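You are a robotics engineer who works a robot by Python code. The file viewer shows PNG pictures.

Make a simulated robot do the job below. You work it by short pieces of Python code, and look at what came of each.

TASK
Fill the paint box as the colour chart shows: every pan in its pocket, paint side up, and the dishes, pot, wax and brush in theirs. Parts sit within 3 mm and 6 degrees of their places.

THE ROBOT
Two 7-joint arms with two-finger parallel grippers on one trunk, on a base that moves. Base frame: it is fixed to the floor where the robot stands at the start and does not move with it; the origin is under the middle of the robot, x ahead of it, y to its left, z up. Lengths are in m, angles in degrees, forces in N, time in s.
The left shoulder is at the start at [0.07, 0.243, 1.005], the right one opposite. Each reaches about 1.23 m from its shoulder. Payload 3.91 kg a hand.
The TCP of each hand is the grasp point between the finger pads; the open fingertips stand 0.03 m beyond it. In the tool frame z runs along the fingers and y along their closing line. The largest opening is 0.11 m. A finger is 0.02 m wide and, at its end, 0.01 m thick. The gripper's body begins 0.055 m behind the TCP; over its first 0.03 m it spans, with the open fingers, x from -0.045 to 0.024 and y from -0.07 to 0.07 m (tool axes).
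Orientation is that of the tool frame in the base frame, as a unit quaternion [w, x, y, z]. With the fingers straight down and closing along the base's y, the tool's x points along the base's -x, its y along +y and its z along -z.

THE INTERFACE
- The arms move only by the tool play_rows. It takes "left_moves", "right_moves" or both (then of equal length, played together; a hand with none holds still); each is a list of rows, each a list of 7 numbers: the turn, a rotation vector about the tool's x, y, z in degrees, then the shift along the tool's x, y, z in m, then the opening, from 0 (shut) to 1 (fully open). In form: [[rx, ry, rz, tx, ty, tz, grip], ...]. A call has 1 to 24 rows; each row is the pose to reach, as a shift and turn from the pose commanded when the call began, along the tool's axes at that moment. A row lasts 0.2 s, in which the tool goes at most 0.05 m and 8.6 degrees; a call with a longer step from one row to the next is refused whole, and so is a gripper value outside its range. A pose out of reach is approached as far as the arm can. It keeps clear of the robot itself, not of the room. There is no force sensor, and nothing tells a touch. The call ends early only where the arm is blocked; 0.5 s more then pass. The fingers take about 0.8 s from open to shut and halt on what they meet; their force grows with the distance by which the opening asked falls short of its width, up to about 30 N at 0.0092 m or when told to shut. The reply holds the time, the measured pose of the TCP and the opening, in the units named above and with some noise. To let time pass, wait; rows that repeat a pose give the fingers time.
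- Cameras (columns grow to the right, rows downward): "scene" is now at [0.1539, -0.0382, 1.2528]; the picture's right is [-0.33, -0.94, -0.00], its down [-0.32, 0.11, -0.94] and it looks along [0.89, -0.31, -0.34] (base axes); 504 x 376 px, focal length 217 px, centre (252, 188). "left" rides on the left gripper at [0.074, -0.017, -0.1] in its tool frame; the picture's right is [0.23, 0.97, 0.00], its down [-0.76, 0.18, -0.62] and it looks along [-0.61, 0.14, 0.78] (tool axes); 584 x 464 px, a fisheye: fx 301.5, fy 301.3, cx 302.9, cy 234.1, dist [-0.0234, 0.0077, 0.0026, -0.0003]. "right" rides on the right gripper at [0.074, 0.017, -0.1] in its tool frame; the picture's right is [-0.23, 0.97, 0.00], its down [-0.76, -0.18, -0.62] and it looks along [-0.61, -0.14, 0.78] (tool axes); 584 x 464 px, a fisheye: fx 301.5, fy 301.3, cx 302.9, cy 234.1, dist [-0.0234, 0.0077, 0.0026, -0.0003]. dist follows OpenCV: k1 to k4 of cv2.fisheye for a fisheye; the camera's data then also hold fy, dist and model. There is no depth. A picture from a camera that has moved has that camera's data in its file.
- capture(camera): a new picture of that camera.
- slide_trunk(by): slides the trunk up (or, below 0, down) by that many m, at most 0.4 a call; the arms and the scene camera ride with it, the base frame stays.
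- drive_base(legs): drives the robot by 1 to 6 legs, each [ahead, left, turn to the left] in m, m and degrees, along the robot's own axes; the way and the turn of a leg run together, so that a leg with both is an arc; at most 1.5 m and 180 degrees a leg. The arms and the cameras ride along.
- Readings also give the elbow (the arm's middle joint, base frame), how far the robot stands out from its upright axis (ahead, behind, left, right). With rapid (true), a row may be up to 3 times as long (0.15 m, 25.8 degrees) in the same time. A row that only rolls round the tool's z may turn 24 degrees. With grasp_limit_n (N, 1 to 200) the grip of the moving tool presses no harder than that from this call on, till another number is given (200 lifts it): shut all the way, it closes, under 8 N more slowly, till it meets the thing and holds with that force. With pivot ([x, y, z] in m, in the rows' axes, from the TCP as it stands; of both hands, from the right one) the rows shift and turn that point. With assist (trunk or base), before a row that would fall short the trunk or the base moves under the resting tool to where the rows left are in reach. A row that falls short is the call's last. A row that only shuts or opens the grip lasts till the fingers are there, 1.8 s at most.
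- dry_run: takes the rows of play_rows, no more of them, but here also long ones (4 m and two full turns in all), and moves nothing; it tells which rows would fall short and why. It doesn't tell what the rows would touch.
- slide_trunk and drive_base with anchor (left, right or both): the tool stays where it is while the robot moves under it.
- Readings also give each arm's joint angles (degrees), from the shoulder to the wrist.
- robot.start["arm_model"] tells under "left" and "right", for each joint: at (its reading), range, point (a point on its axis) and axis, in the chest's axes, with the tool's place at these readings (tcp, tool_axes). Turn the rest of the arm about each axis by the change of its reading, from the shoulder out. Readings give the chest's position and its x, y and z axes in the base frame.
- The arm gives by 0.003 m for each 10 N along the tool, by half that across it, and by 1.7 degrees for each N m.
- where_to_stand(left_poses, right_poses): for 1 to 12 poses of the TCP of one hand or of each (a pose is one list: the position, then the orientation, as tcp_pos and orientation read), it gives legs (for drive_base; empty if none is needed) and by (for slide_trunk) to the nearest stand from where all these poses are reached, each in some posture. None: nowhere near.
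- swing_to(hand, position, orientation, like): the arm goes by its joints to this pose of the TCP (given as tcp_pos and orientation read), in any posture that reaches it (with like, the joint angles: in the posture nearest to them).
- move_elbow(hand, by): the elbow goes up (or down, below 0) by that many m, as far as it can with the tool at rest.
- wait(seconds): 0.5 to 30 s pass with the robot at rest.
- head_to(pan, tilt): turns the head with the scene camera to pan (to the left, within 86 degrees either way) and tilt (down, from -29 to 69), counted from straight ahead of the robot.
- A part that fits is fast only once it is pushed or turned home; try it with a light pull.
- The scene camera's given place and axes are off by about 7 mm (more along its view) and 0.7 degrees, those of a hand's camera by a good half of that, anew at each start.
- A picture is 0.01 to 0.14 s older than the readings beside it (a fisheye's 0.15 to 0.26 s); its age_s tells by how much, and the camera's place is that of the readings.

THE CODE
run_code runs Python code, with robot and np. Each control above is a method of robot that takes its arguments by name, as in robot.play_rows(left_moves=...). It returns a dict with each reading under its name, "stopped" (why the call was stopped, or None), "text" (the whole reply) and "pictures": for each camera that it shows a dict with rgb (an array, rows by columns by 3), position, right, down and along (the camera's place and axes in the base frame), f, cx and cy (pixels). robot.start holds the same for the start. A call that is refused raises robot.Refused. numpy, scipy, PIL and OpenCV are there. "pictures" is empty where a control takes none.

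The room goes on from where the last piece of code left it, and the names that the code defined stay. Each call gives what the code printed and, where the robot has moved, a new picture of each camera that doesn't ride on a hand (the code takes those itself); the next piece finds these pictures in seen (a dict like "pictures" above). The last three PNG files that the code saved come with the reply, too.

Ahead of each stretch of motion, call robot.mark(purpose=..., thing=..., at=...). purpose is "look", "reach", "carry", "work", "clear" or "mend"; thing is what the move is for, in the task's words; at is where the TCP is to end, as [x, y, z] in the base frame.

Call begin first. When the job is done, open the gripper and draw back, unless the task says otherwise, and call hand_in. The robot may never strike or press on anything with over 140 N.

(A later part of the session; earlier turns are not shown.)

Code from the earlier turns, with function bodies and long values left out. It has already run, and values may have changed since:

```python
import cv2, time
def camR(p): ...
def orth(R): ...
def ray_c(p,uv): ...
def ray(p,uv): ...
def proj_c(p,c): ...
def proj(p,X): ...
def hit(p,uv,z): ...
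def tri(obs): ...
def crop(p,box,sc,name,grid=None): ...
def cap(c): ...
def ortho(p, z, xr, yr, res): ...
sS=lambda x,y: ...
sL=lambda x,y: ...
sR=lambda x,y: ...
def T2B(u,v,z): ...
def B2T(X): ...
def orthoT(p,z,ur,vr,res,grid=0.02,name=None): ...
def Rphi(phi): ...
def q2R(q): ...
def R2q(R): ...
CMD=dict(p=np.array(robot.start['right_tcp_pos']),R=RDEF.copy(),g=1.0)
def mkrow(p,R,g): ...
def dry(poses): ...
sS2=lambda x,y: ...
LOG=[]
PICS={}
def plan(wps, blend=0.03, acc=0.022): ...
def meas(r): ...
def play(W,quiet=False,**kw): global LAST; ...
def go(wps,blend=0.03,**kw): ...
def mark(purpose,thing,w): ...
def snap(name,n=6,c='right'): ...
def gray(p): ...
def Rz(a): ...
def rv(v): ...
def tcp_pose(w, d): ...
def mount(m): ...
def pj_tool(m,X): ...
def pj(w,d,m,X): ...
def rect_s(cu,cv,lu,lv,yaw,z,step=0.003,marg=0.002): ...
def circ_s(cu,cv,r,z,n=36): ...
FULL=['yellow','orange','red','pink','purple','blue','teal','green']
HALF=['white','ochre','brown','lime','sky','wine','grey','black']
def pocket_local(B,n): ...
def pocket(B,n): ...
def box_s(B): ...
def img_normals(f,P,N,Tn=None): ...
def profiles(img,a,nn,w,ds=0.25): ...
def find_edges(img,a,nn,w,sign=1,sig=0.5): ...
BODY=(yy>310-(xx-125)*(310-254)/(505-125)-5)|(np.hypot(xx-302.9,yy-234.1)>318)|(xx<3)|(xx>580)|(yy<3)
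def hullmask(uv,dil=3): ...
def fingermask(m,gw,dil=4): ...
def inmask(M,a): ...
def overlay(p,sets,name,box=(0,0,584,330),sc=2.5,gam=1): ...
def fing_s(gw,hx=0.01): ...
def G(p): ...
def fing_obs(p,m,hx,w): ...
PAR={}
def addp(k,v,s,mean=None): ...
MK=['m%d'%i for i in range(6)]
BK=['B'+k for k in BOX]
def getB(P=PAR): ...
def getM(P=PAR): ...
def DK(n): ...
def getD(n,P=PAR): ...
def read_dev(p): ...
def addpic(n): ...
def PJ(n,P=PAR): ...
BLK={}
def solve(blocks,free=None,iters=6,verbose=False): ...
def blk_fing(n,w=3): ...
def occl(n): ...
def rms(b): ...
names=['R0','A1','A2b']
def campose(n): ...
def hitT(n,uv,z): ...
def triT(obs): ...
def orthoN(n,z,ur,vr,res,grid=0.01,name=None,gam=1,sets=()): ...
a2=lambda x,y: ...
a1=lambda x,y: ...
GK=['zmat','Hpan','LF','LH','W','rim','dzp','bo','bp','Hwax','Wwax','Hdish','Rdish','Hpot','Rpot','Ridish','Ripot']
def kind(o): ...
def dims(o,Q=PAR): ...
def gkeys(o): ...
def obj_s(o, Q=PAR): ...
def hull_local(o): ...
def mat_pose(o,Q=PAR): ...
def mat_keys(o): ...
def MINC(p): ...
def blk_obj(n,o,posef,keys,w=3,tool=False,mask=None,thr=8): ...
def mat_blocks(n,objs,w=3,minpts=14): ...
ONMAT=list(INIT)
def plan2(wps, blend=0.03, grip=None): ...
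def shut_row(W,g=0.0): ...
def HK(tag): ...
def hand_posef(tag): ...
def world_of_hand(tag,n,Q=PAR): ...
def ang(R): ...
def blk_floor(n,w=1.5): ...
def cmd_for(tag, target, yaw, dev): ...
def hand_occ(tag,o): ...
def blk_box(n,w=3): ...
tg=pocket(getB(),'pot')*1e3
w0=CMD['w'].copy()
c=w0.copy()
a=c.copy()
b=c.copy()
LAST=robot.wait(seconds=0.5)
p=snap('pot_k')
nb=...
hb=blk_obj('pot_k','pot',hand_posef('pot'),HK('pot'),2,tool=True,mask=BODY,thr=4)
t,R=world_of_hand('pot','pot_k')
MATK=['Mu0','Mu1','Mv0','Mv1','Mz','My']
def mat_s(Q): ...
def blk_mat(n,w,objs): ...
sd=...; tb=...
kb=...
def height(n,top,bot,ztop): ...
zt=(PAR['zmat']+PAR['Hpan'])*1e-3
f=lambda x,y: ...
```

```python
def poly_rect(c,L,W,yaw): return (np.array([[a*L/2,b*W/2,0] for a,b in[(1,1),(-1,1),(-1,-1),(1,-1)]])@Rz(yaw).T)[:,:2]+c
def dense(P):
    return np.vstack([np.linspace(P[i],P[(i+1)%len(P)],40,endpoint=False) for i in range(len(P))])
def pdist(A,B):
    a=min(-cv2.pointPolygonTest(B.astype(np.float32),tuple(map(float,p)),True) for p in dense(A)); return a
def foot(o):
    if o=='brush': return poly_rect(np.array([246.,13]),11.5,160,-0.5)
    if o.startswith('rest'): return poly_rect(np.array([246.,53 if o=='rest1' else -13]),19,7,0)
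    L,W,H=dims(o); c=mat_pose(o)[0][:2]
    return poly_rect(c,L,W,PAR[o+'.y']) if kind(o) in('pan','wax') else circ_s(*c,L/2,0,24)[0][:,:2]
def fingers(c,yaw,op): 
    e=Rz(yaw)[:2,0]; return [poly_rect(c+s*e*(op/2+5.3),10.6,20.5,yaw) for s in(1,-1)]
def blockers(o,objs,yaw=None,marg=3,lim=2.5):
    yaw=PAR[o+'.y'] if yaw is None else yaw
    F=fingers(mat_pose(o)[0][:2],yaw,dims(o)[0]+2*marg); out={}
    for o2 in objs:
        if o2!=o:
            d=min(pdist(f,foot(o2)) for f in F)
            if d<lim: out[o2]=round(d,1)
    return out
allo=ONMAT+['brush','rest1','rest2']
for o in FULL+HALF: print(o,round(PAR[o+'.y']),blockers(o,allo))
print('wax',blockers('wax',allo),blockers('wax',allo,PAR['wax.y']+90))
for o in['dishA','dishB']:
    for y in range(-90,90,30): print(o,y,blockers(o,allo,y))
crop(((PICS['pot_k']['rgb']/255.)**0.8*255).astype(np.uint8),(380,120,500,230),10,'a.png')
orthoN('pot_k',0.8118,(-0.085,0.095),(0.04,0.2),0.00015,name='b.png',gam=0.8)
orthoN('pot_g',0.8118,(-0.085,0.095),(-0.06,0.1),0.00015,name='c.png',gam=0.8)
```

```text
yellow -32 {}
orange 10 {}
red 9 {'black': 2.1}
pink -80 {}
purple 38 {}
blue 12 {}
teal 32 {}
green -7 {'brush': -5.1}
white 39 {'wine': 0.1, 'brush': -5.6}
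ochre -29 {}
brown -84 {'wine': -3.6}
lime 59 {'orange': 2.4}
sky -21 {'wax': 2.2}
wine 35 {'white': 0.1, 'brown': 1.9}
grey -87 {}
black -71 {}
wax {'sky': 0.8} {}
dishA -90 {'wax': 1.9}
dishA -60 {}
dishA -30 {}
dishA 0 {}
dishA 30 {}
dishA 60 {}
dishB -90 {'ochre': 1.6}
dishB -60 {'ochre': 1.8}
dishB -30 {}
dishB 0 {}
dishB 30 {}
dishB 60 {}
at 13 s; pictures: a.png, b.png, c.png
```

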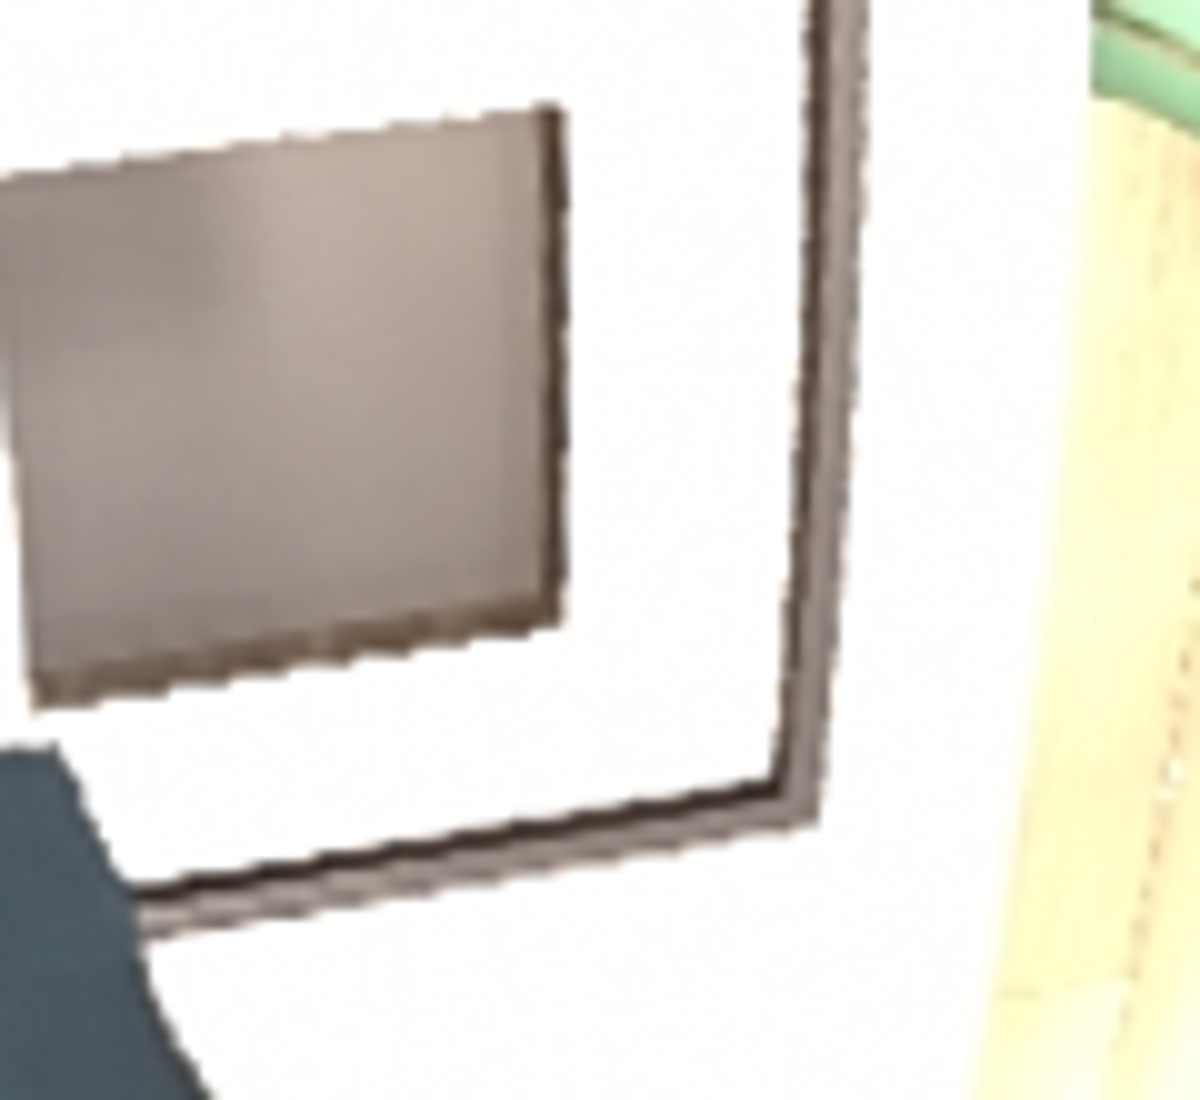

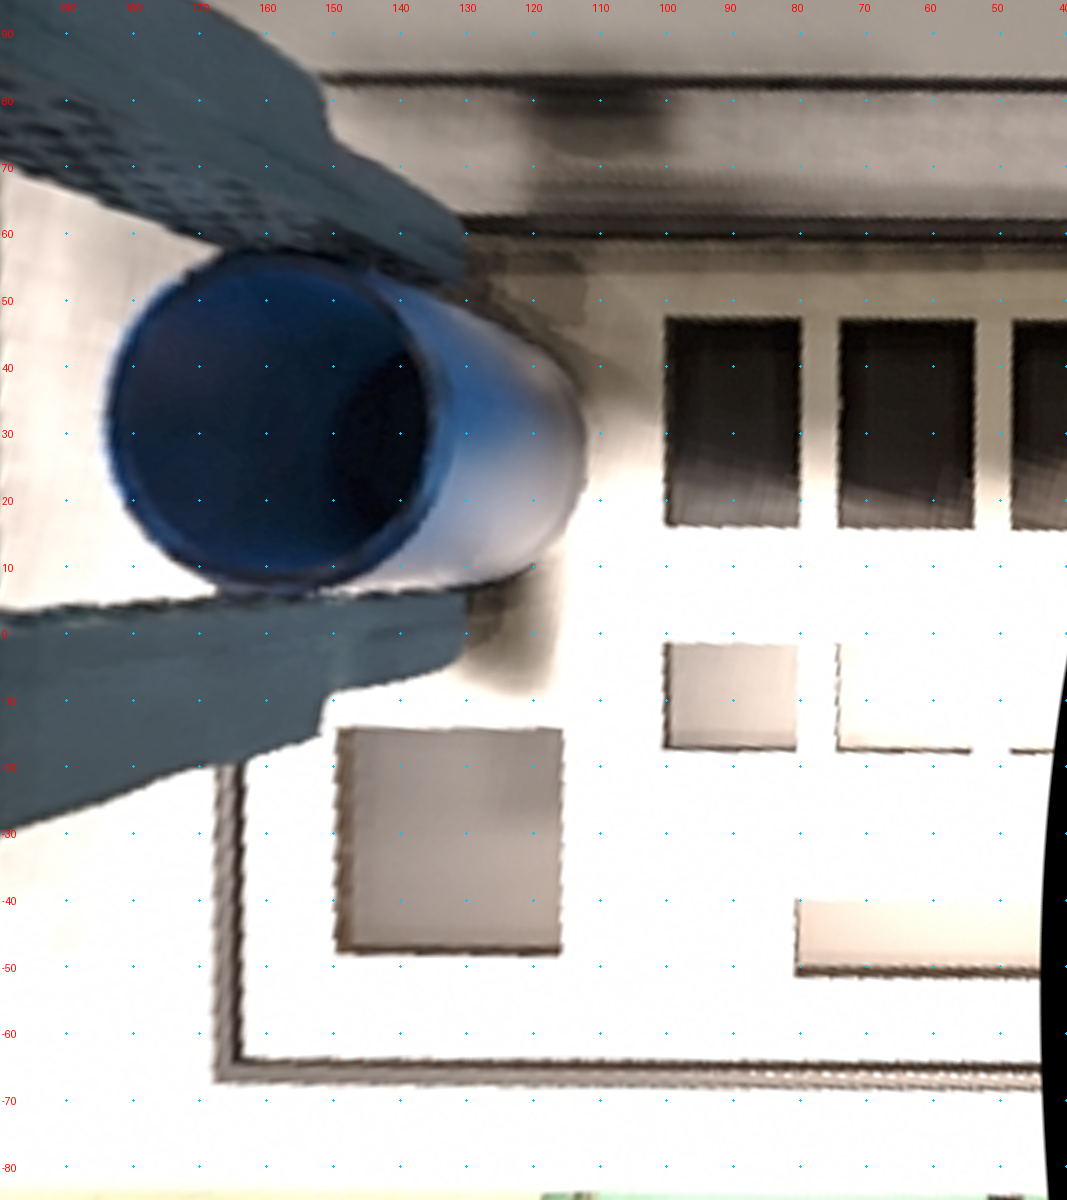

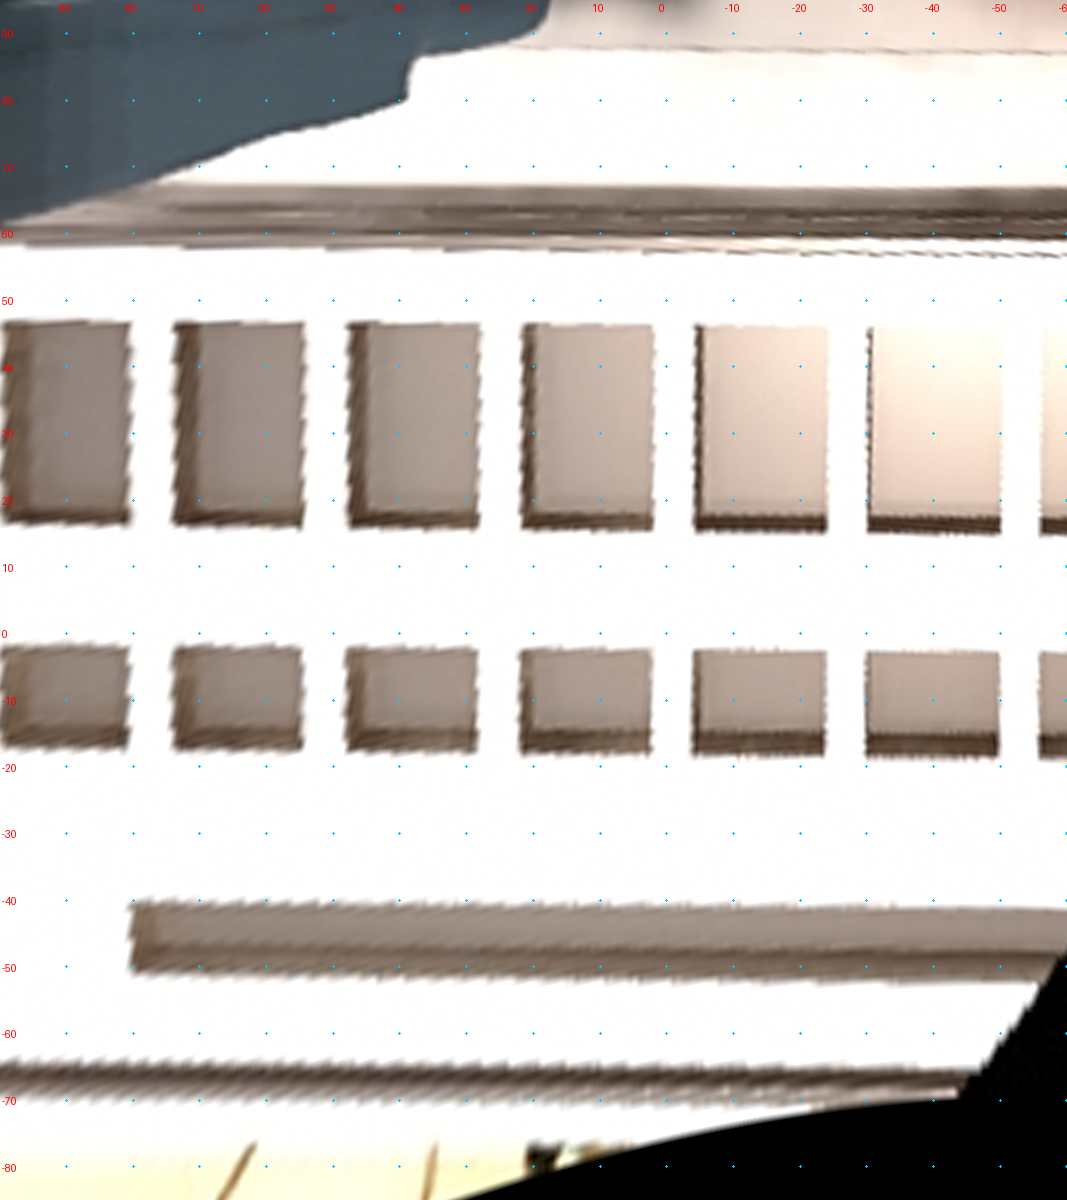

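```python
for k,v,s_ in [('Ru0',-61.5,2),('Ru1',61.5,2),('Rv0',-163.7,2),('Rv1',163.7,2)]: addp(k,v,s_)
RK=['Ru0','Ru1','Rv0','Rv1']
def rim_s(Q):
    P,N=rect_s((Q['Ru0']+Q['Ru1'])/2,(Q['Rv0']+Q['Rv1'])/2,Q['Ru1']-Q['Ru0'],Q['Rv1']-Q['Rv0'],0,0,(90,36),4); R=Rz(Q['Byaw'])
    return (P@R.T+[Q['Bu'],Q['Bv'],Q['Bz']])*1e-3,N@R.T
def blk_rim(n,w):
    p=PICS[n]; P,N=rim_s(PAR); a,nn=img_normals(PJ(n),P,N); c=campose(n)[0]
    vd=c-P; vd/=np.linalg.norm(vd,axis=1,keepdims=True); fac=(vd*N).sum(1)
    e,st,lo,hi=find_edges(G(p),a,nn,w,-1)
    ok=(fac<-0.1)&(st>np.maximum(10,0.1*lo))&(lo>hi*1.4)&~inmask(occl(n),a)
    sat=np.clip((lo[ok]-215)/35,0,1)
    f=lambda Q:((PJ(n,Q)(rim_s(Q)[0][ok])-e[ok])*nn[ok]).sum(1)+Q['bb']*sat+Q['bb0']
    return dict(keys=MK+RK+['Bu','Bv','Bz','Byaw','bb','bb0']+DK(n),f=f,e=e[ok],pic=n,sig=0.6)
PLACED=[]; addp('lift',1.6,0.3)
def pk(o): return [o+'.pu',o+'.pv',o+'.py',o+'.pz']
def placed_pose(o,Q=PAR):
    B=getB(Q); c=pocket(B,o)*1e3
    return np.array([c[0]+Q[o+'.pu'],c[1]+Q[o+'.pv'],Q['zmat']+Q['lift']+Q[o+'.pz']]),Rz(Q[o+'.py']+B['yaw'])
def top_hull(o):
    X=hull_local(o).copy(); X[:,2]=np.maximum(X[:,2],2.5); t,R=placed_pose(o); return (X@R.T+t)*1e-3
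def set_placed(o,du=0,dv=0,y=0):
    for k,v,s_ in zip(pk(o),[du,dv,y,0],[0.7,0.7,1.5,0.2]): addp(k,v,s_,0 if k[-1]!='y' or abs(y)<20 else y)
    PLACED.append(o)
def placed_blocks(n,objs,w):
    p=PICS[n]; c=campose(n)[0]; M0=fingermask(getM(),p['gw'])
    for X in p.get('occ_tool',[]): M0=M0|hullmask(pj_tool(getM(),X),3)
    hs={o:hullmask(PJ(n)(top_hull(o)),2) for o in objs}; dist={o:np.hypot(*(placed_pose(o)[0][:2]*1e-3-c[:2])) for o in objs}; out=[]
    for o in objs:
        M=M0.copy()
        for o2 in objs:
            if o2!=o and dist[o2]<dist[o]: M|=hs[o2]
        if hs[o].any():
            b=blk_obj(n,o,placed_pose,pk(o)+['zmat','lift','Bu','Bv','Byaw'],w,mask=M,thr=10)
            if len(b['e'])>=14: out.append(b)
    return out
def allblocks(n,w):
    p=PICS[n]
    bl=[blk_box(n,w),blk_rim(n,w),blk_mat(n,w,p['onmat'])]+mat_blocks(n,p['onmat'],min(w,3))+placed_blocks(n,[o for o in p['placed'] if o!='brush'],min(w,2.5))
    return [b for b in bl if len(b['e'])]
def look(n,held=None,init=None,ws=(4,2.5,1.5)):
    p=snap(n); addpic(n); p['onmat']=list(ONMAT); p['placed']=list(PLACED); p['filled']=[]
    p['occ']=[top_hull(o) for o in PLACED]; p['occ_tool']=[hand_occ(held,held)] if held else []
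    if init is not None:
        for k,v in zip(DK(n),init): PAR[k]=v
    for w in ws:
        bl=allblocks(n,w); sd=solve(bl,free=lambda k:k in DK(n))
    BLK[n]=bl; d1,d2=read_dev(p)
    r=np.concatenate([b['f'](PAR) for b in bl])
    print(n,'dev',np.round(getD(n),2),'sd',np.round([sd[k] for k in DK(n)],2),'read',np.round((d1+d2)/2,1),'n',len(r),'rms %.2f'%(np.median(np.abs(r))*1.48))
    return p
def show(n,name='a.png',box=(0,0,584,320),sc=2.6,extra=(),gam=0.85):
    overlay(PICS[n],[(b['e'],'red') for b in BLK[n]]+[(b['pts'](),'blue') for b in BLK[n] if 'pts' in b]+list(extra),name,box=box,sc=sc,gam=gam)
for n,om in [('A1',ONMAT+['pot']),('A2b',ONMAT+['pot']),('pot_g',ONMAT),('pot_j',ONMAT),('pot_k',ONMAT),('R0',[])]:
    PICS[n]['onmat']=list(om); PICS[n]['placed']=[]
FB=[blk_fing(n) for n in names]+[blk_floor('pot_g')]
for w in [2.5,1.5]:
    for n in ['R0','A1','A2b','pot_g','pot_j','pot_k']: BLK[n]=allblocks(n,w)
    sd=solve(FB+sum(BLK.values(),[]))
def report():
    print(' | '.join('%s %.2f'%(k,PAR[k]) for k in GK+MK+BK+RK+MATK+['depth','bb','bb0','gap','lift']))
report()
for n in BLK: print(n,getD(n))
print(robot.dry_run(left_moves=[[0,0,0,0,0.13,0,1]])['text'])
```

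```text
zmat 807.24 | Hpan 9.21 | LF 30.78 | LH 15.70 | W 19.75 | rim 1.09 | dzp 0.40 | bo 0.84 | bp 0.46 | Hwax 14.86 | Wwax 32.94 | Hdish 13.75 | Rdish 22.43 | Hpot 39.78 | Rpot 19.60 | Ridish 19.38 | Ripot 16.80 | m0 3.07 | m1 -3.13 | m2 -2.17 | m3 -0.30 | m4 0.13 | m5 -0.33 | Bu -2.96 | Bv -1.10 | Bz 812.32 | Byaw -0.48 | Bpitch 26.00 | BuF 33.55 | BuH -7.53 | BlF 31.97 | BlH 16.98 | BwP 20.94 | Bwaxu -29.51 | Bwaxv 132.86 | Bwax 34.85 | Bbru -43.54 | Bbrv -0.00 | Bbrl 162.99 | Bbrw 12.53 | Bpotu 28.59 | Bpotv 133.28 | Bpotr 20.35 | Bdu1 28.77 | Bdu2 -29.41 | Bdv -133.30 | Bdr 22.99 | Ru0 -61.37 | Ru1 60.49 | Rv0 -163.69 | Rv1 162.71 | Mu0 85.63 | Mu1 275.54 | Mv0 -178.07 | Mv1 178.28 | Mz 804.93 | My -0.43 | depth 5.14 | bb 0.37 | bb0 0.35 | gap 1.21 | lift 1.60
R0 [-0.124   0.7926  0.203   0.0059  0.0678 -0.05  ]
A1 [ 0.0974 -0.6941 -0.3476  0.2477  0.1236  0.2306]
A2b [-2.1565  3.0212  0.6567 -0.0584  0.1963 -0.0153]
pot_g [-2.8676  2.1224  0.5312  0.1895  0.2407  0.0288]
pot_j [-0.5722  1.9311  0.686  -0.0721  0.216   0.0739]
pot_k [-0.4219  1.5403  3.455   0.0285  0.1309  0.0949]
every row is in reach
at 13 s; pictures: scene
```

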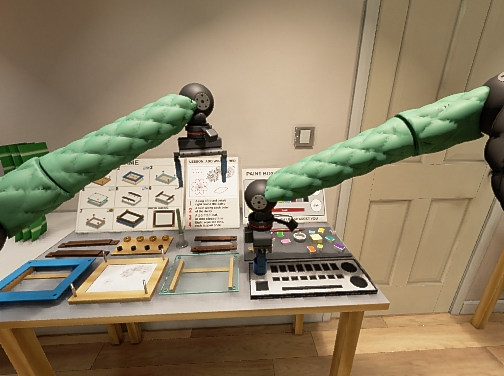

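```python
def hover_cmd(o,dev,yaw=None,z=858.,off=(0,0)):
    yaw=PAR[o+'.y'] if yaw is None else yaw
    c=mat_pose(o)[0][:2]+Rz(yaw)[:2,:2]@np.array(off,float)
    return np.r_[(np.r_[c,z]-dev[:3])*1e-3,90+yaw-dev[5]]
def release_rows(op):
    w=CMD['w'].copy(); w[4]=op; return w
def transit(c,zup,zapex,op=None,v0=0.02):
    w0=CMD['w']; c=np.array(c)
    W=plan2([(w0[0],w0[1],zup,w0[3],0,v0),(c[0],c[1],zapex,c[3],0,0.045),(*c[:4],0,0.012)],blend=[0.012,0.012])
    return W
mark('clear','pot',CMD['w'][:3]+[0,0,0.04])
w=CMD['w'].copy(); w[2]+=0.0025; w2=w.copy(); w2[4]=0.052
w_save=CMD['w'].copy(); CMD['w']=w2.copy()
c=hover_cmd('ochre',np.array([-1.5,2,0.6,0,0,0]))
W=plan2([(w2[0],w2[1],0.9,90,0,0.025),(c[0]-0.02,c[1],0.895,c[3],0,0.045),(*c,0,0.02)],blend=[0.012,0.015]); CMD['w']=w_save
i=np.argmax(W[:,2]>0.885); W[i+1:,4]=0.024
print(W)
play([w,w2])
mark('reach','ochre pan',c-[0,0,0.017,0])
n=len(W); s_=np.linspace(0,1,n+1)[1:]; s_=s_*s_*(3-2*s_)
r=play(W,left_moves=[[0,0,0,0,float(0.13*x),0,1] for x in s_])
set_placed('pot')
p=look('ochre_h'); show('ochre_h')
```

```text
[[ 0.0274  0.1292  0.8753 90.      0.052 ]
 [ 0.0311  0.1301  0.8991 88.7466  0.052 ]
 [ 0.0525  0.1352  0.8985 81.4455  0.024 ]
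 [ 0.0752  0.1407  0.8972 73.698   0.024 ]
 [ 0.0979  0.1462  0.8959 65.9506  0.024 ]
 [ 0.1177  0.1498  0.8859 60.8358  0.024 ]
 [ 0.127   0.1499  0.8689 60.7553  0.024 ]
 [ 0.1331  0.1499  0.8574 60.7553  0.024 ]]
t=14.4 rows 2 cmd [ 27.4 129.2 858.3] 90.0 err mm [-1.   0.4  1.6] rot [0.27 0.21 0.15] grip 0.0526 stop None
t=16.5 rows 8 cmd [133.1 149.9 857.4] 60.8 err mm [-1.  -0.1  0.6] rot [0.   0.   0.17] grip 0.0244 stop None
ochre_h dev [-1.16  1.91  0.86 -0.02  0.08  0.1 ] sd [0.04 0.04 0.05 0.03 0.03 0.01] read [-0.9  0.6  1.2 -0.   0.   0.1] n 679 rms 0.29
at 16 s; pictures: scene, a.png
```

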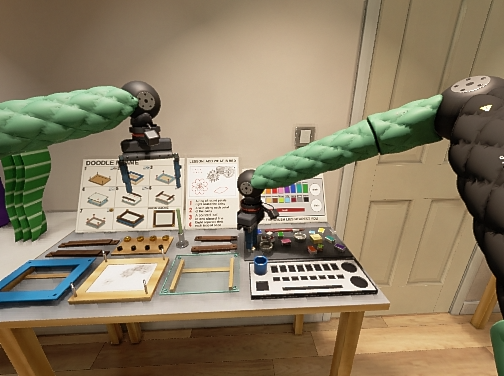

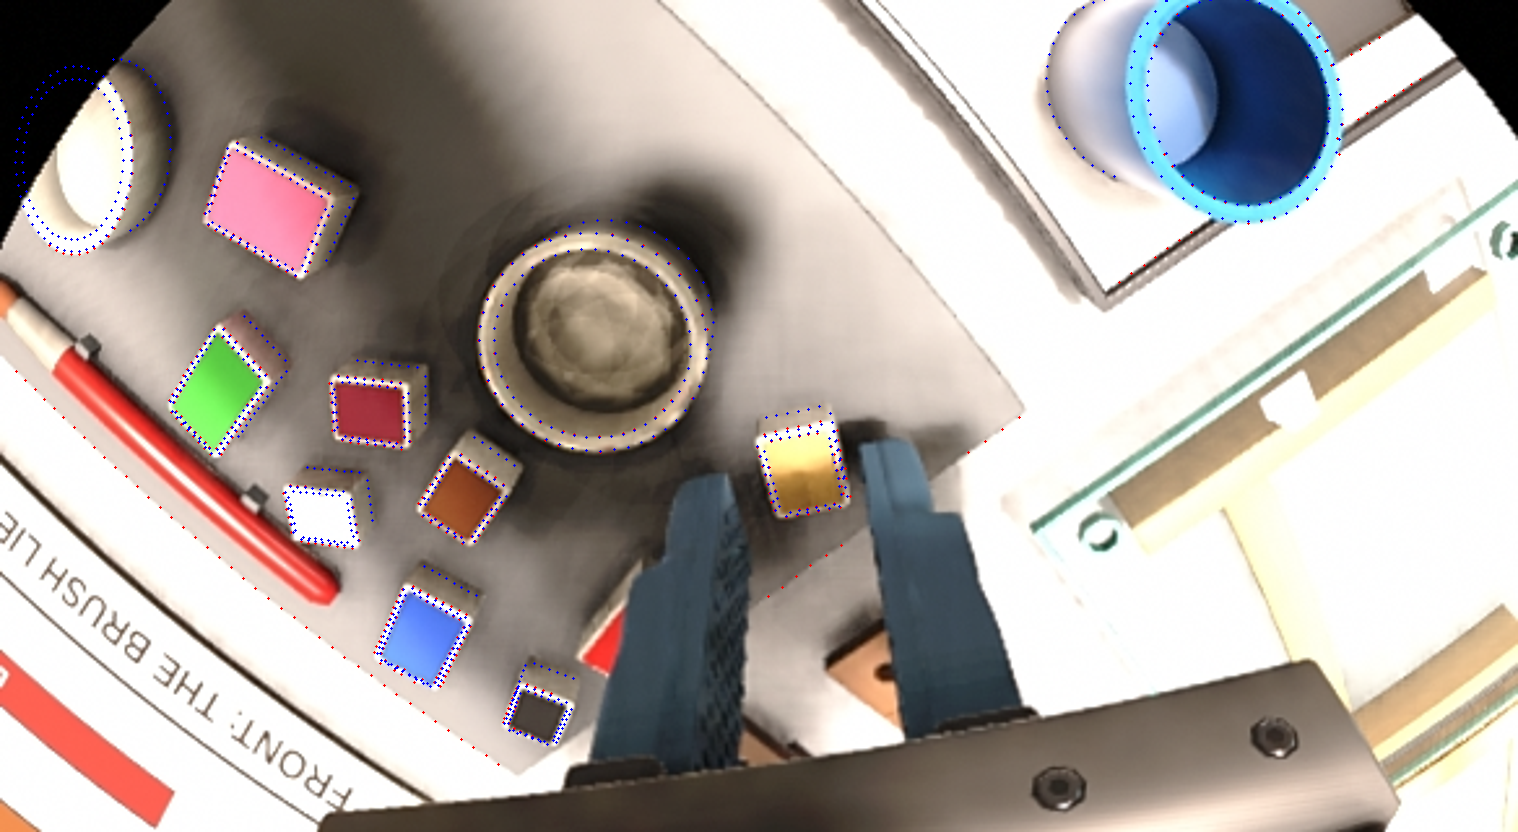

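```python
def gsolve(iters=3):
    t0=time.time(); sd=solve(FB+sum(BLK.values(),[]),iters=iters); return sd
def lsolve(n):
    objs={b['o'] for b in BLK[n] if 'o' in b}
    bl=BLK[n]+[b for m_,B in BLK.items() if m_!=n for b in B if b.get('o') in objs]
    return solve(bl,free=lambda k:k in DK(n) or (k.split('.')[0] in objs and k.split('.')[1] in('u','v','y','pu','pv','py','pz')),iters=4)
gsolve(); report(); print(getD('ochre_h'),[round(PAR[k],2) for k in pk('pot')+mat_keys('ochre')])
ZG={}
def pick(o,n,z=841.0,yaw=None,off=(0,0),force=10):
    dev=getD(n); c=hover_cmd(o,dev,yaw,z,off); w0=CMD['w'].copy()
    print('correction mm',np.round((c[:3]-w0[:3])*1e3,2),'deg',round(c[3]-w0[3],2))
    mark('reach',NAME(o),c)
    W=[]
    for fz,fl in [(0.3,0.8),(0.68,1),(0.92,1),(1,1)]:
        w=w0.copy(); w[:2]+=(c[:2]-w0[:2])*fl; w[3]+=(c[3]-w0[3])*fl; w[2]+=(c[2]-w0[2])*fz; W.append(w)
    play(shut_row(np.array(W)),grasp_limit_n=force)
    ONMAT.remove(o); g=o+'_g'
    y=PAR[o+'.y'] if yaw is None else yaw
    for k,v,s_ in zip(HK(o),[0,-off[1],PAR['zmat']-z,0,0,0],[0.4,1,0.3,1,0.5,1.5]): addp(k,v,s_)
    look(g,held=o,init=dev,ws=(3,2,1.5))
    zt=CMD['w'][2]*1e3+getD(g)[2]; ZG[o]=zt
    addp(o+'.h2',PAR['zmat']-zt,0.15)
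    hb=fit_hand(o,g); print('tip above mat %.2f'%(zt-30-PAR['Mz']))
    return hb
def NAME(o): return o+' pan' if kind(o)=='pan' else 'dish' if kind(o)=='dish' else o
def fit_hand(o,n,ws=(3,2,1.5)):
    for w in ws:
        hb=blk_obj(n,o,hand_posef(o),HK(o),w,tool=True,mask=BODY,thr=5); solve([hb],free=lambda k:k in HK(o))
    print('in hand',np.round([PAR[k] for k in HK(o)],2),rms(hb)); return hb
def zoom(n,hb,name='b.png',box=(235,130,385,260),sc=7,gam=0.8,extra=()):
    overlay(PICS[n],[(hb['e'],'red'),(hb['pts'](),'lime')]+list(extra),name,box=box,sc=sc,gam=gam)
hb=pick('ochre','ochre_h'); zoom('ochre_g',hb)
```

```text
zmat 807.48 | Hpan 9.27 | LF 30.75 | LH 15.73 | W 19.73 | rim 1.06 | dzp 0.32 | bo 0.80 | bp 0.49 | Hwax 14.84 | Wwax 32.97 | Hdish 13.84 | Rdish 22.38 | Hpot 39.77 | Rpot 19.64 | Ridish 19.31 | Ripot 16.85 | m0 2.99 | m1 -3.13 | m2 -2.22 | m3 -0.30 | m4 0.17 | m5 -0.32 | Bu -2.59 | Bv -1.34 | Bz 812.61 | Byaw -0.49 | Bpitch 25.97 | BuF 33.21 | BuH -7.84 | BlF 31.95 | BlH 16.97 | BwP 20.93 | Bwaxu -29.79 | Bwaxv 132.73 | Bwax 34.82 | Bbru -43.83 | Bbrv -0.00 | Bbrl 162.84 | Bbrw 12.54 | Bpotu 28.26 | Bpotv 133.14 | Bpotr 20.34 | Bdu1 28.42 | Bdu2 -29.71 | Bdv -133.19 | Bdr 22.98 | Ru0 -61.63 | Ru1 60.11 | Rv0 -163.69 | Rv1 162.54 | Mu0 85.55 | Mu1 275.65 | Mv0 -178.18 | Mv1 178.12 | Mz 804.88 | My -0.44 | depth 5.14 | bb 0.36 | bb0 0.36 | gap 1.20 | lift 1.61
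[-1.0587  1.6696  0.6507 -0.0988  0.0459  0.052 ] [np.float64(0.35), np.float64(-0.03), np.float64(0.0), np.float64(0.01), np.float64(131.47), np.float64(151.44), np.float64(-29.54), np.float64(807.48)]
correction mm [ -0.6   -0.12 -17.05] deg -0.35
t=18.7 rows 5 cmd [132.5 149.8 840.3] 60.4 err mm [-1.4  0.9  1.3] rot [ 0.21  0.09 -0.1 ] grip 0.0155 stop None
ochre_g dev [-1.94  1.9   1.1   0.1  -0.22 -0.02] sd [0.03 0.03 0.05 0.03 0.02 0.01] read [-1.8  1.4  1.1  0.2  0.2 -0.1] n 583 rms 0.24
in hand [  0.37   1.15 -33.94   0.42   0.13  -0.31] (53, 0.33)
tip above mat 6.57
at 19 s; pictures: scene, b.png
```

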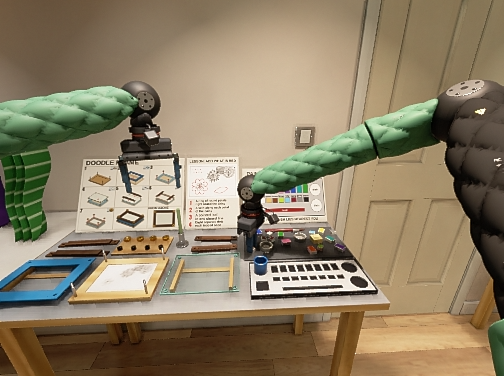

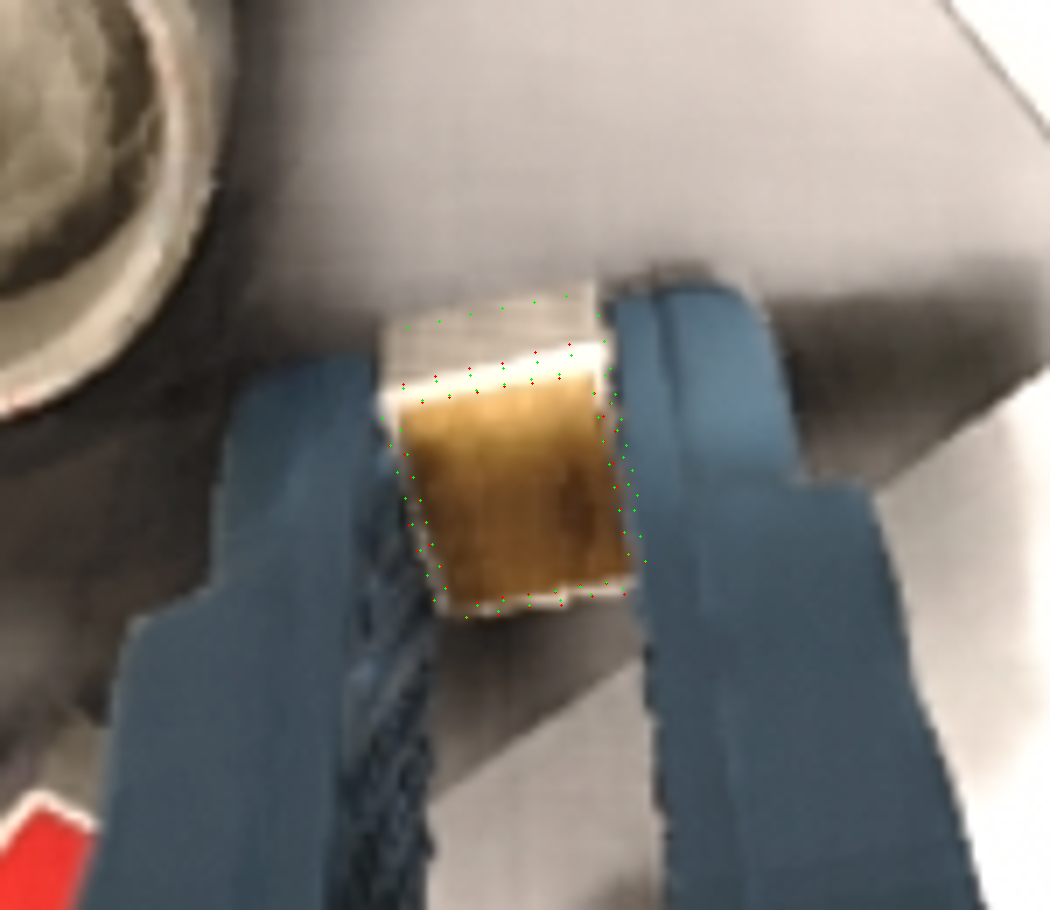

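```python
t,R=world_of_hand('ochre','ochre_g'); print(t,mat_pose('ochre')[0],ang(R))
b=[b for b in BLK['ochre_h'] if b.get('o')=='ochre'][0]
overlay(PICS['ochre_h'],[(b['e'],'red'),(b['pts'](),'lime')],'a.png',box=(270,140,350,220),sc=11,gam=0.9)
show('ochre_g','b.png')
```

```text
[131.6047 152.5401 807.5193] [131.4665 151.4353 807.4777] [  0.6003  -0.1676 -29.916 ]
at 19 s; pictures: a.png, b.png
```

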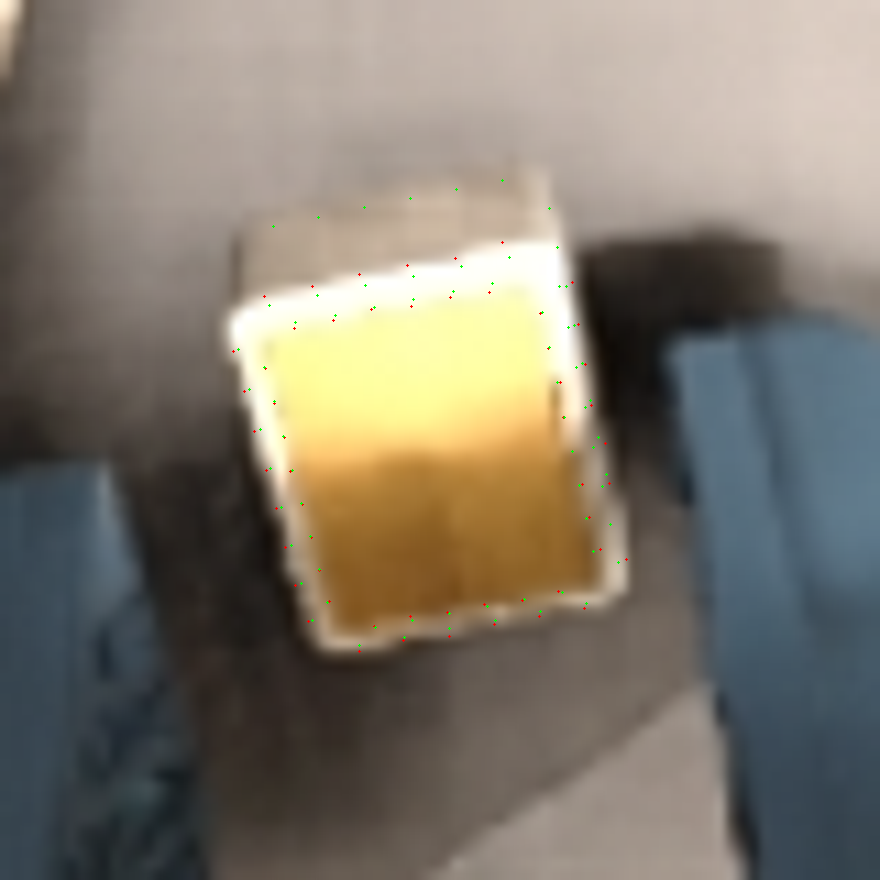

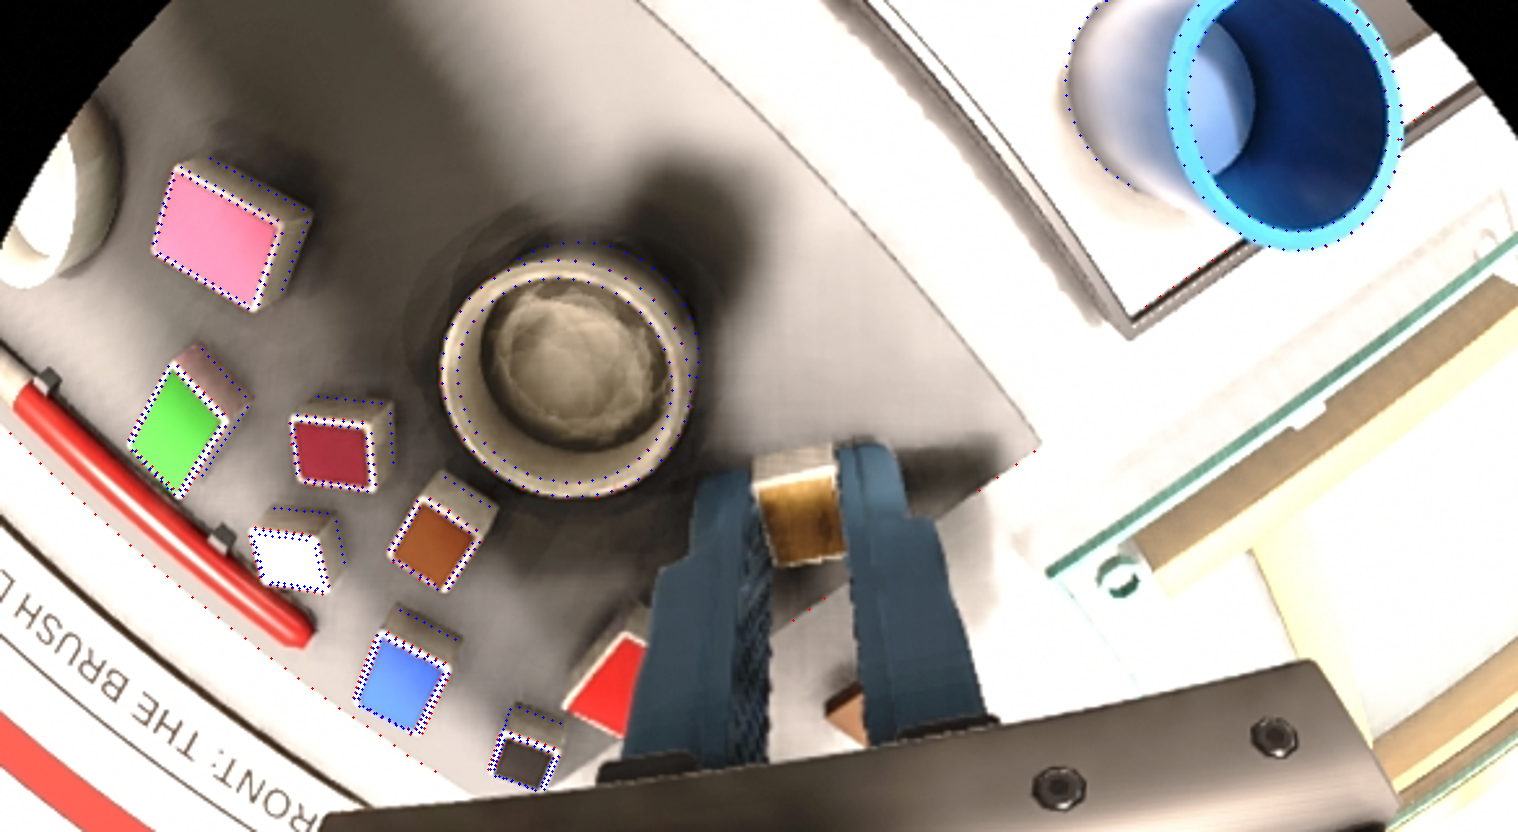

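```python
POTC=np.array([0.026,0.132])
def seg_dist(a,b,p):
    a,b=np.array(a[:2]),np.array(b[:2]); t=np.clip((p-a)@(b-a)/max((b-a)@(b-a),1e-9),0,1); return np.linalg.norm(a+t*(b-a)-p)
def seat(o):
    B=getB(); c=pocket(B,o)*1e3; return np.array([c[0],c[1],PAR['zmat']+PAR['lift']])
def carry(o,dev=None,yaw=None,up=9.0,apex=None,via=None):
    yaw=PAR['Byaw'] if yaw is None else yaw
    dev=np.array([-0.6,1.9,0.7,0,0.1,0.05]) if dev is None else np.array(dev)
    c=cmd_for(o,seat(o)+[0,0,up],yaw,dev); w0=CMD['w'].copy()
    if apex is None: apex=0.897 if seg_dist(w0,c,POTC)<0.06 and via is None else 0.876
    mark('carry',NAME(o),c-[0,0,up*1e-3,0])
    wps=[(w0[0],w0[1],apex,w0[3],0,0.03)]
    if via is not None: wps.append((via[0],via[1],apex,(w0[3]+c[3])/2,0,0.045))
    wps+=[(c[0],c[1],apex,c[3],0,0.045),(*c,0,0.014)]
    W=plan2(wps,blend=[0.014]+([0.04] if via is not None else [])+[0.014])
    play(W); global LAST; LAST=robot.wait(seconds=0.5)
    n=o+'_p'; look(n,held=o); lsolve(n); hb=fit_hand(o,n)
    t,R=world_of_hand(o,n); print('off seat',np.round(t-seat(o),2),'angles',np.round(ang(R@Rz(-yaw)),2))
    P,N,I=box_s(getB()); zoom(n,hb,'b.png',extra=[(PJ(n)(P[I==o]),'blue')]); show(n,'a.png')
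    return hb
hb=carry('ochre')
```

```text
t=20.9 rows 9 cmd [ -9.6  60.6 851.3] 89.8 err mm [-4.8  0.4  1.7] rot [ 0.14 -0.18  0.13] grip 0.0155 stop None
ochre_p dev [-2.96  0.78  1.29  0.05 -0.09  0.15] sd [0.03 0.04 0.07 0.04 0.02 0.01] read [-3.4  1.1  1.2  0.1 -0.1  0.2] n 763 rms 0.25
in hand [  0.48   1.07 -33.92   0.5   -0.01  -0.63] (42, 0.49)
off seat [-2.14 -1.17  9.61] angles [ 0.54 -0.1  -0.22]
at 21 s; pictures: scene, b.png, a.png
```

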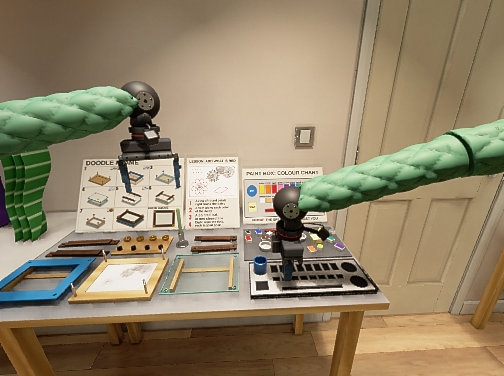

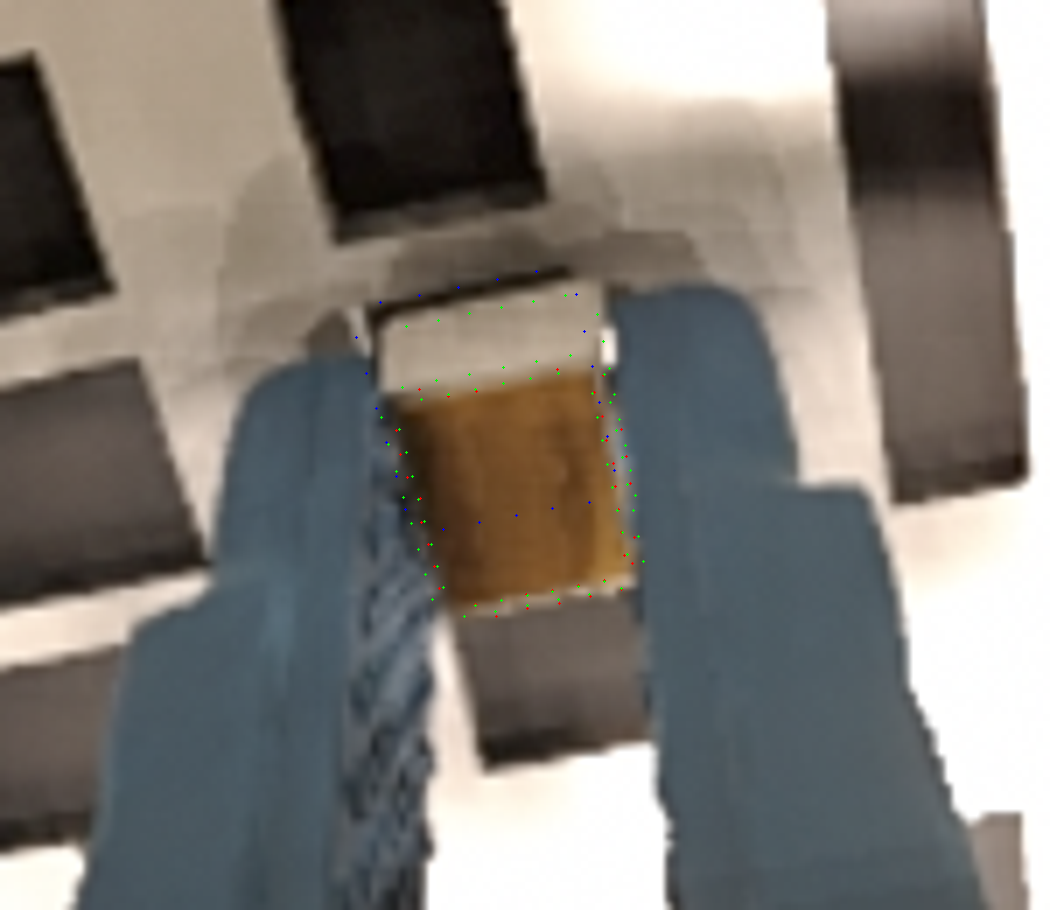

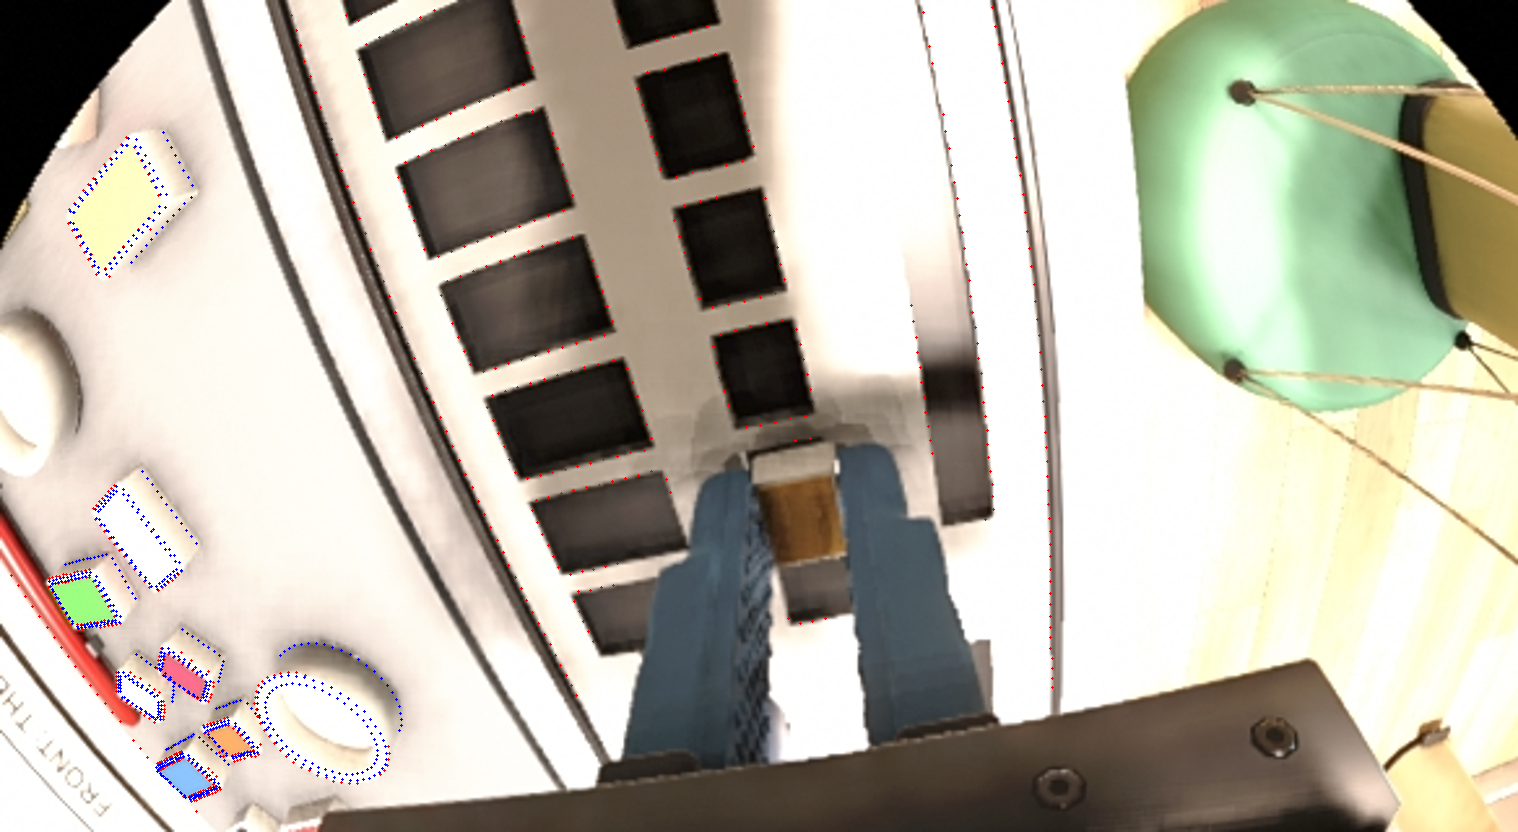

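```python
LAST=robot.wait(seconds=0.5); print(LAST['chest position'],LAST['right_joint angles'],LOG[-1][1]['chest position'],LOG[-1][1]['right_joint angles'])
look('ochre_p2',held='ochre',init=getD('ochre_p'),ws=(3,2,1.5))
t,R=world_of_hand('ochre','ochre_p2'); print(t-seat('ochre'))
for w_,r in LOG: print(r['clock'],r['chest position'],r['chest axes'][0],r['chest axes'][1],r['right_joint angles'],r['robot x, y, heading'])
```

```text
[0.0087, -0.0015, 1.004] [-42.2, 124.7, 39.3, 130.4, 104.0, -67.7, -13.0] [0.0086, -0.0016, 1.0041] [-42.2, 124.7, 39.3, 130.5, 104.0, -67.7, -13.1]
ochre_p2 dev [-2.87  0.79  1.35  0.02 -0.1   0.14] sd [0.03 0.04 0.06 0.03 0.02 0.01] read [-3.4  1.2  1.2  0.1 -0.1  0.2] n 785 rms 0.26
[-2.0384 -1.1748  9.6662]
3.2 [0.0089, -0.0028, 1.0037] [1.0, 0.0, -0.0088] [0.0, 1.0, 0.0036] [-13.7, 124.0, 16.7, 118.8, 119.4, -74.7, -15.2] [-0.0006, -0.0001, 0.2]
4.9 [0.0101, -0.0028, 1.0047] [1.0, 0.0003, -0.0098] [-0.0003, 1.0, 0.003] [-34.1, 131.8, 27.9, 113.2, 117.4, -65.8, -34.4] [-0.0006, -0.0001, 0.2]
8.3 [0.0102, -0.0029, 1.0044] [1.0, 0.0, -0.0099] [0.0, 1.0, 0.0031] [-38.0, 132.8, 26.5, 113.8, 114.5, -60.5, -32.8] [-0.0006, -0.0001, 0.2]
10.6 [0.0103, -0.0024, 1.0046] [0.9999, 0.0, -0.0101] [0.0, 1.0, 0.0026] [-44.2, 135.6, 41.1, 123.0, 110.8, -63.5, -14.0] [-0.0006, -0.0001, 0.2]
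11.3 [0.0102, -0.0023, 1.0046] [1.0, 0.0, -0.0099] [0.0, 1.0, 0.0025] [-44.5, 135.7, 40.7, 123.1, 110.2, -63.0, -13.8] [-0.0006, -0.0001, 0.2]
12.6 [0.0099, -0.0009, 1.0047] [1.0, 0.0, -0.0094] [0.0001, 1.0, 0.0022] [-44.7, 135.7, 40.6, 123.3, 109.9, -62.6, -13.7] [-0.0006, -0.0001, 0.2]
14.4 [0.0099, -0.0025, 1.0043] [1.0, 0.0, -0.01] [0.0, 1.0, 0.0025] [-44.7, 135.6, 40.6, 123.4, 109.9, -62.6, -13.6] [-0.0006, -0.0001, 0.2]
16.5 [0.0096, -0.0014, 1.0054] [0.9999, 0.0, -0.0101] [0.0, 1.0, 0.0013] [-50.1, 140.1, 42.2, 109.0, 113.7, -63.8, 6.2] [-0.0006, -0.0001, 0.2]
18.7 [0.0097, -0.0013, 1.0054] [0.9999, 0.0, -0.0102] [0.0, 1.0, 0.0012] [-51.1, 140.2, 41.6, 109.2, 112.9, -62.4, 7.0] [-0.0006, -0.0001, 0.2]
20.9 [0.0086, -0.0016, 1.0041] [1.0, -0.0003, -0.0091] [0.0003, 1.0, 0.002] [-42.2, 124.7, 39.3, 130.5, 104.0, -67.7, -13.1] [-0.0006, -0.0001, 0.2]
at 22 s; pictures: scene
```

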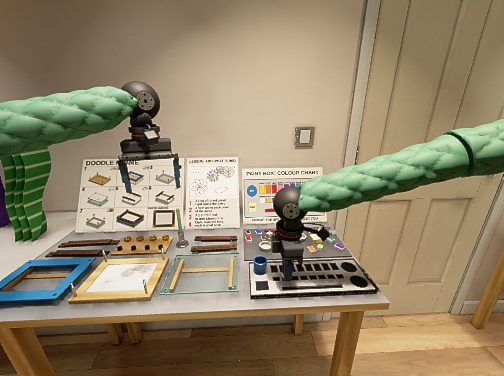

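```python
def offs(o,n,yaw=None):
    yaw=PAR['Byaw'] if yaw is None else yaw
    t,R=world_of_hand(o,n); return t-seat(o),ang(R@Rz(-yaw))
def step(o,n,up,tag,yaw=None,fr=None,wait=True,turn=True):
    global LAST
    d,a=offs(o,n,yaw); w0=CMD['w'].copy(); c=w0.copy(); c[:3]-=(d-[0,0,up])*1e-3
    if turn and abs(a[2])>0.4: c[3]-=a[2]
    W=[]
    for fz in fr or [0.5,1]:
        w=c.copy(); w[2]=w0[2]+(c[2]-w0[2])*fz; W.append(w)
    play(W)
    if wait: LAST=robot.wait(seconds=0.5)
    m=o+'_'+tag; look(m,held=o,init=getD(n),ws=(3,2,1.5)); hb=fit_hand(o,m,(2,1.5))
    d,a=offs(o,m,yaw); print('off seat',np.round(d,2),'angles',np.round(a,2))
    P,N,I=box_s(getB()); zoom(m,hb,'b.png',extra=[(PJ(m)(P[I==o]),'blue')])
    return m
m=step('ochre','ochre_p2',6.3,'m')
```

```text
t=22.6 rows 2 cmd [ -7.6  61.8 848. ] 89.8 err mm [-1.6  0.4 -0.4] rot [ 0.16 -0.02  0.13] grip 0.0155 stop None
ochre_m dev [-1.72  0.95  1.02  0.05 -0.09  0.13] sd [0.02 0.04 0.06 0.03 0.02 0.01] read [-1.3  0.5  0.2  0.1 -0.1  0.2] n 751 rms 0.23
in hand [  0.43   1.09 -33.92   0.75   0.01  -0.05] (51, 0.38)
off seat [1.09 0.2  5.97] angles [ 0.8  -0.09  0.34]
at 23 s; pictures: scene, b.png
```

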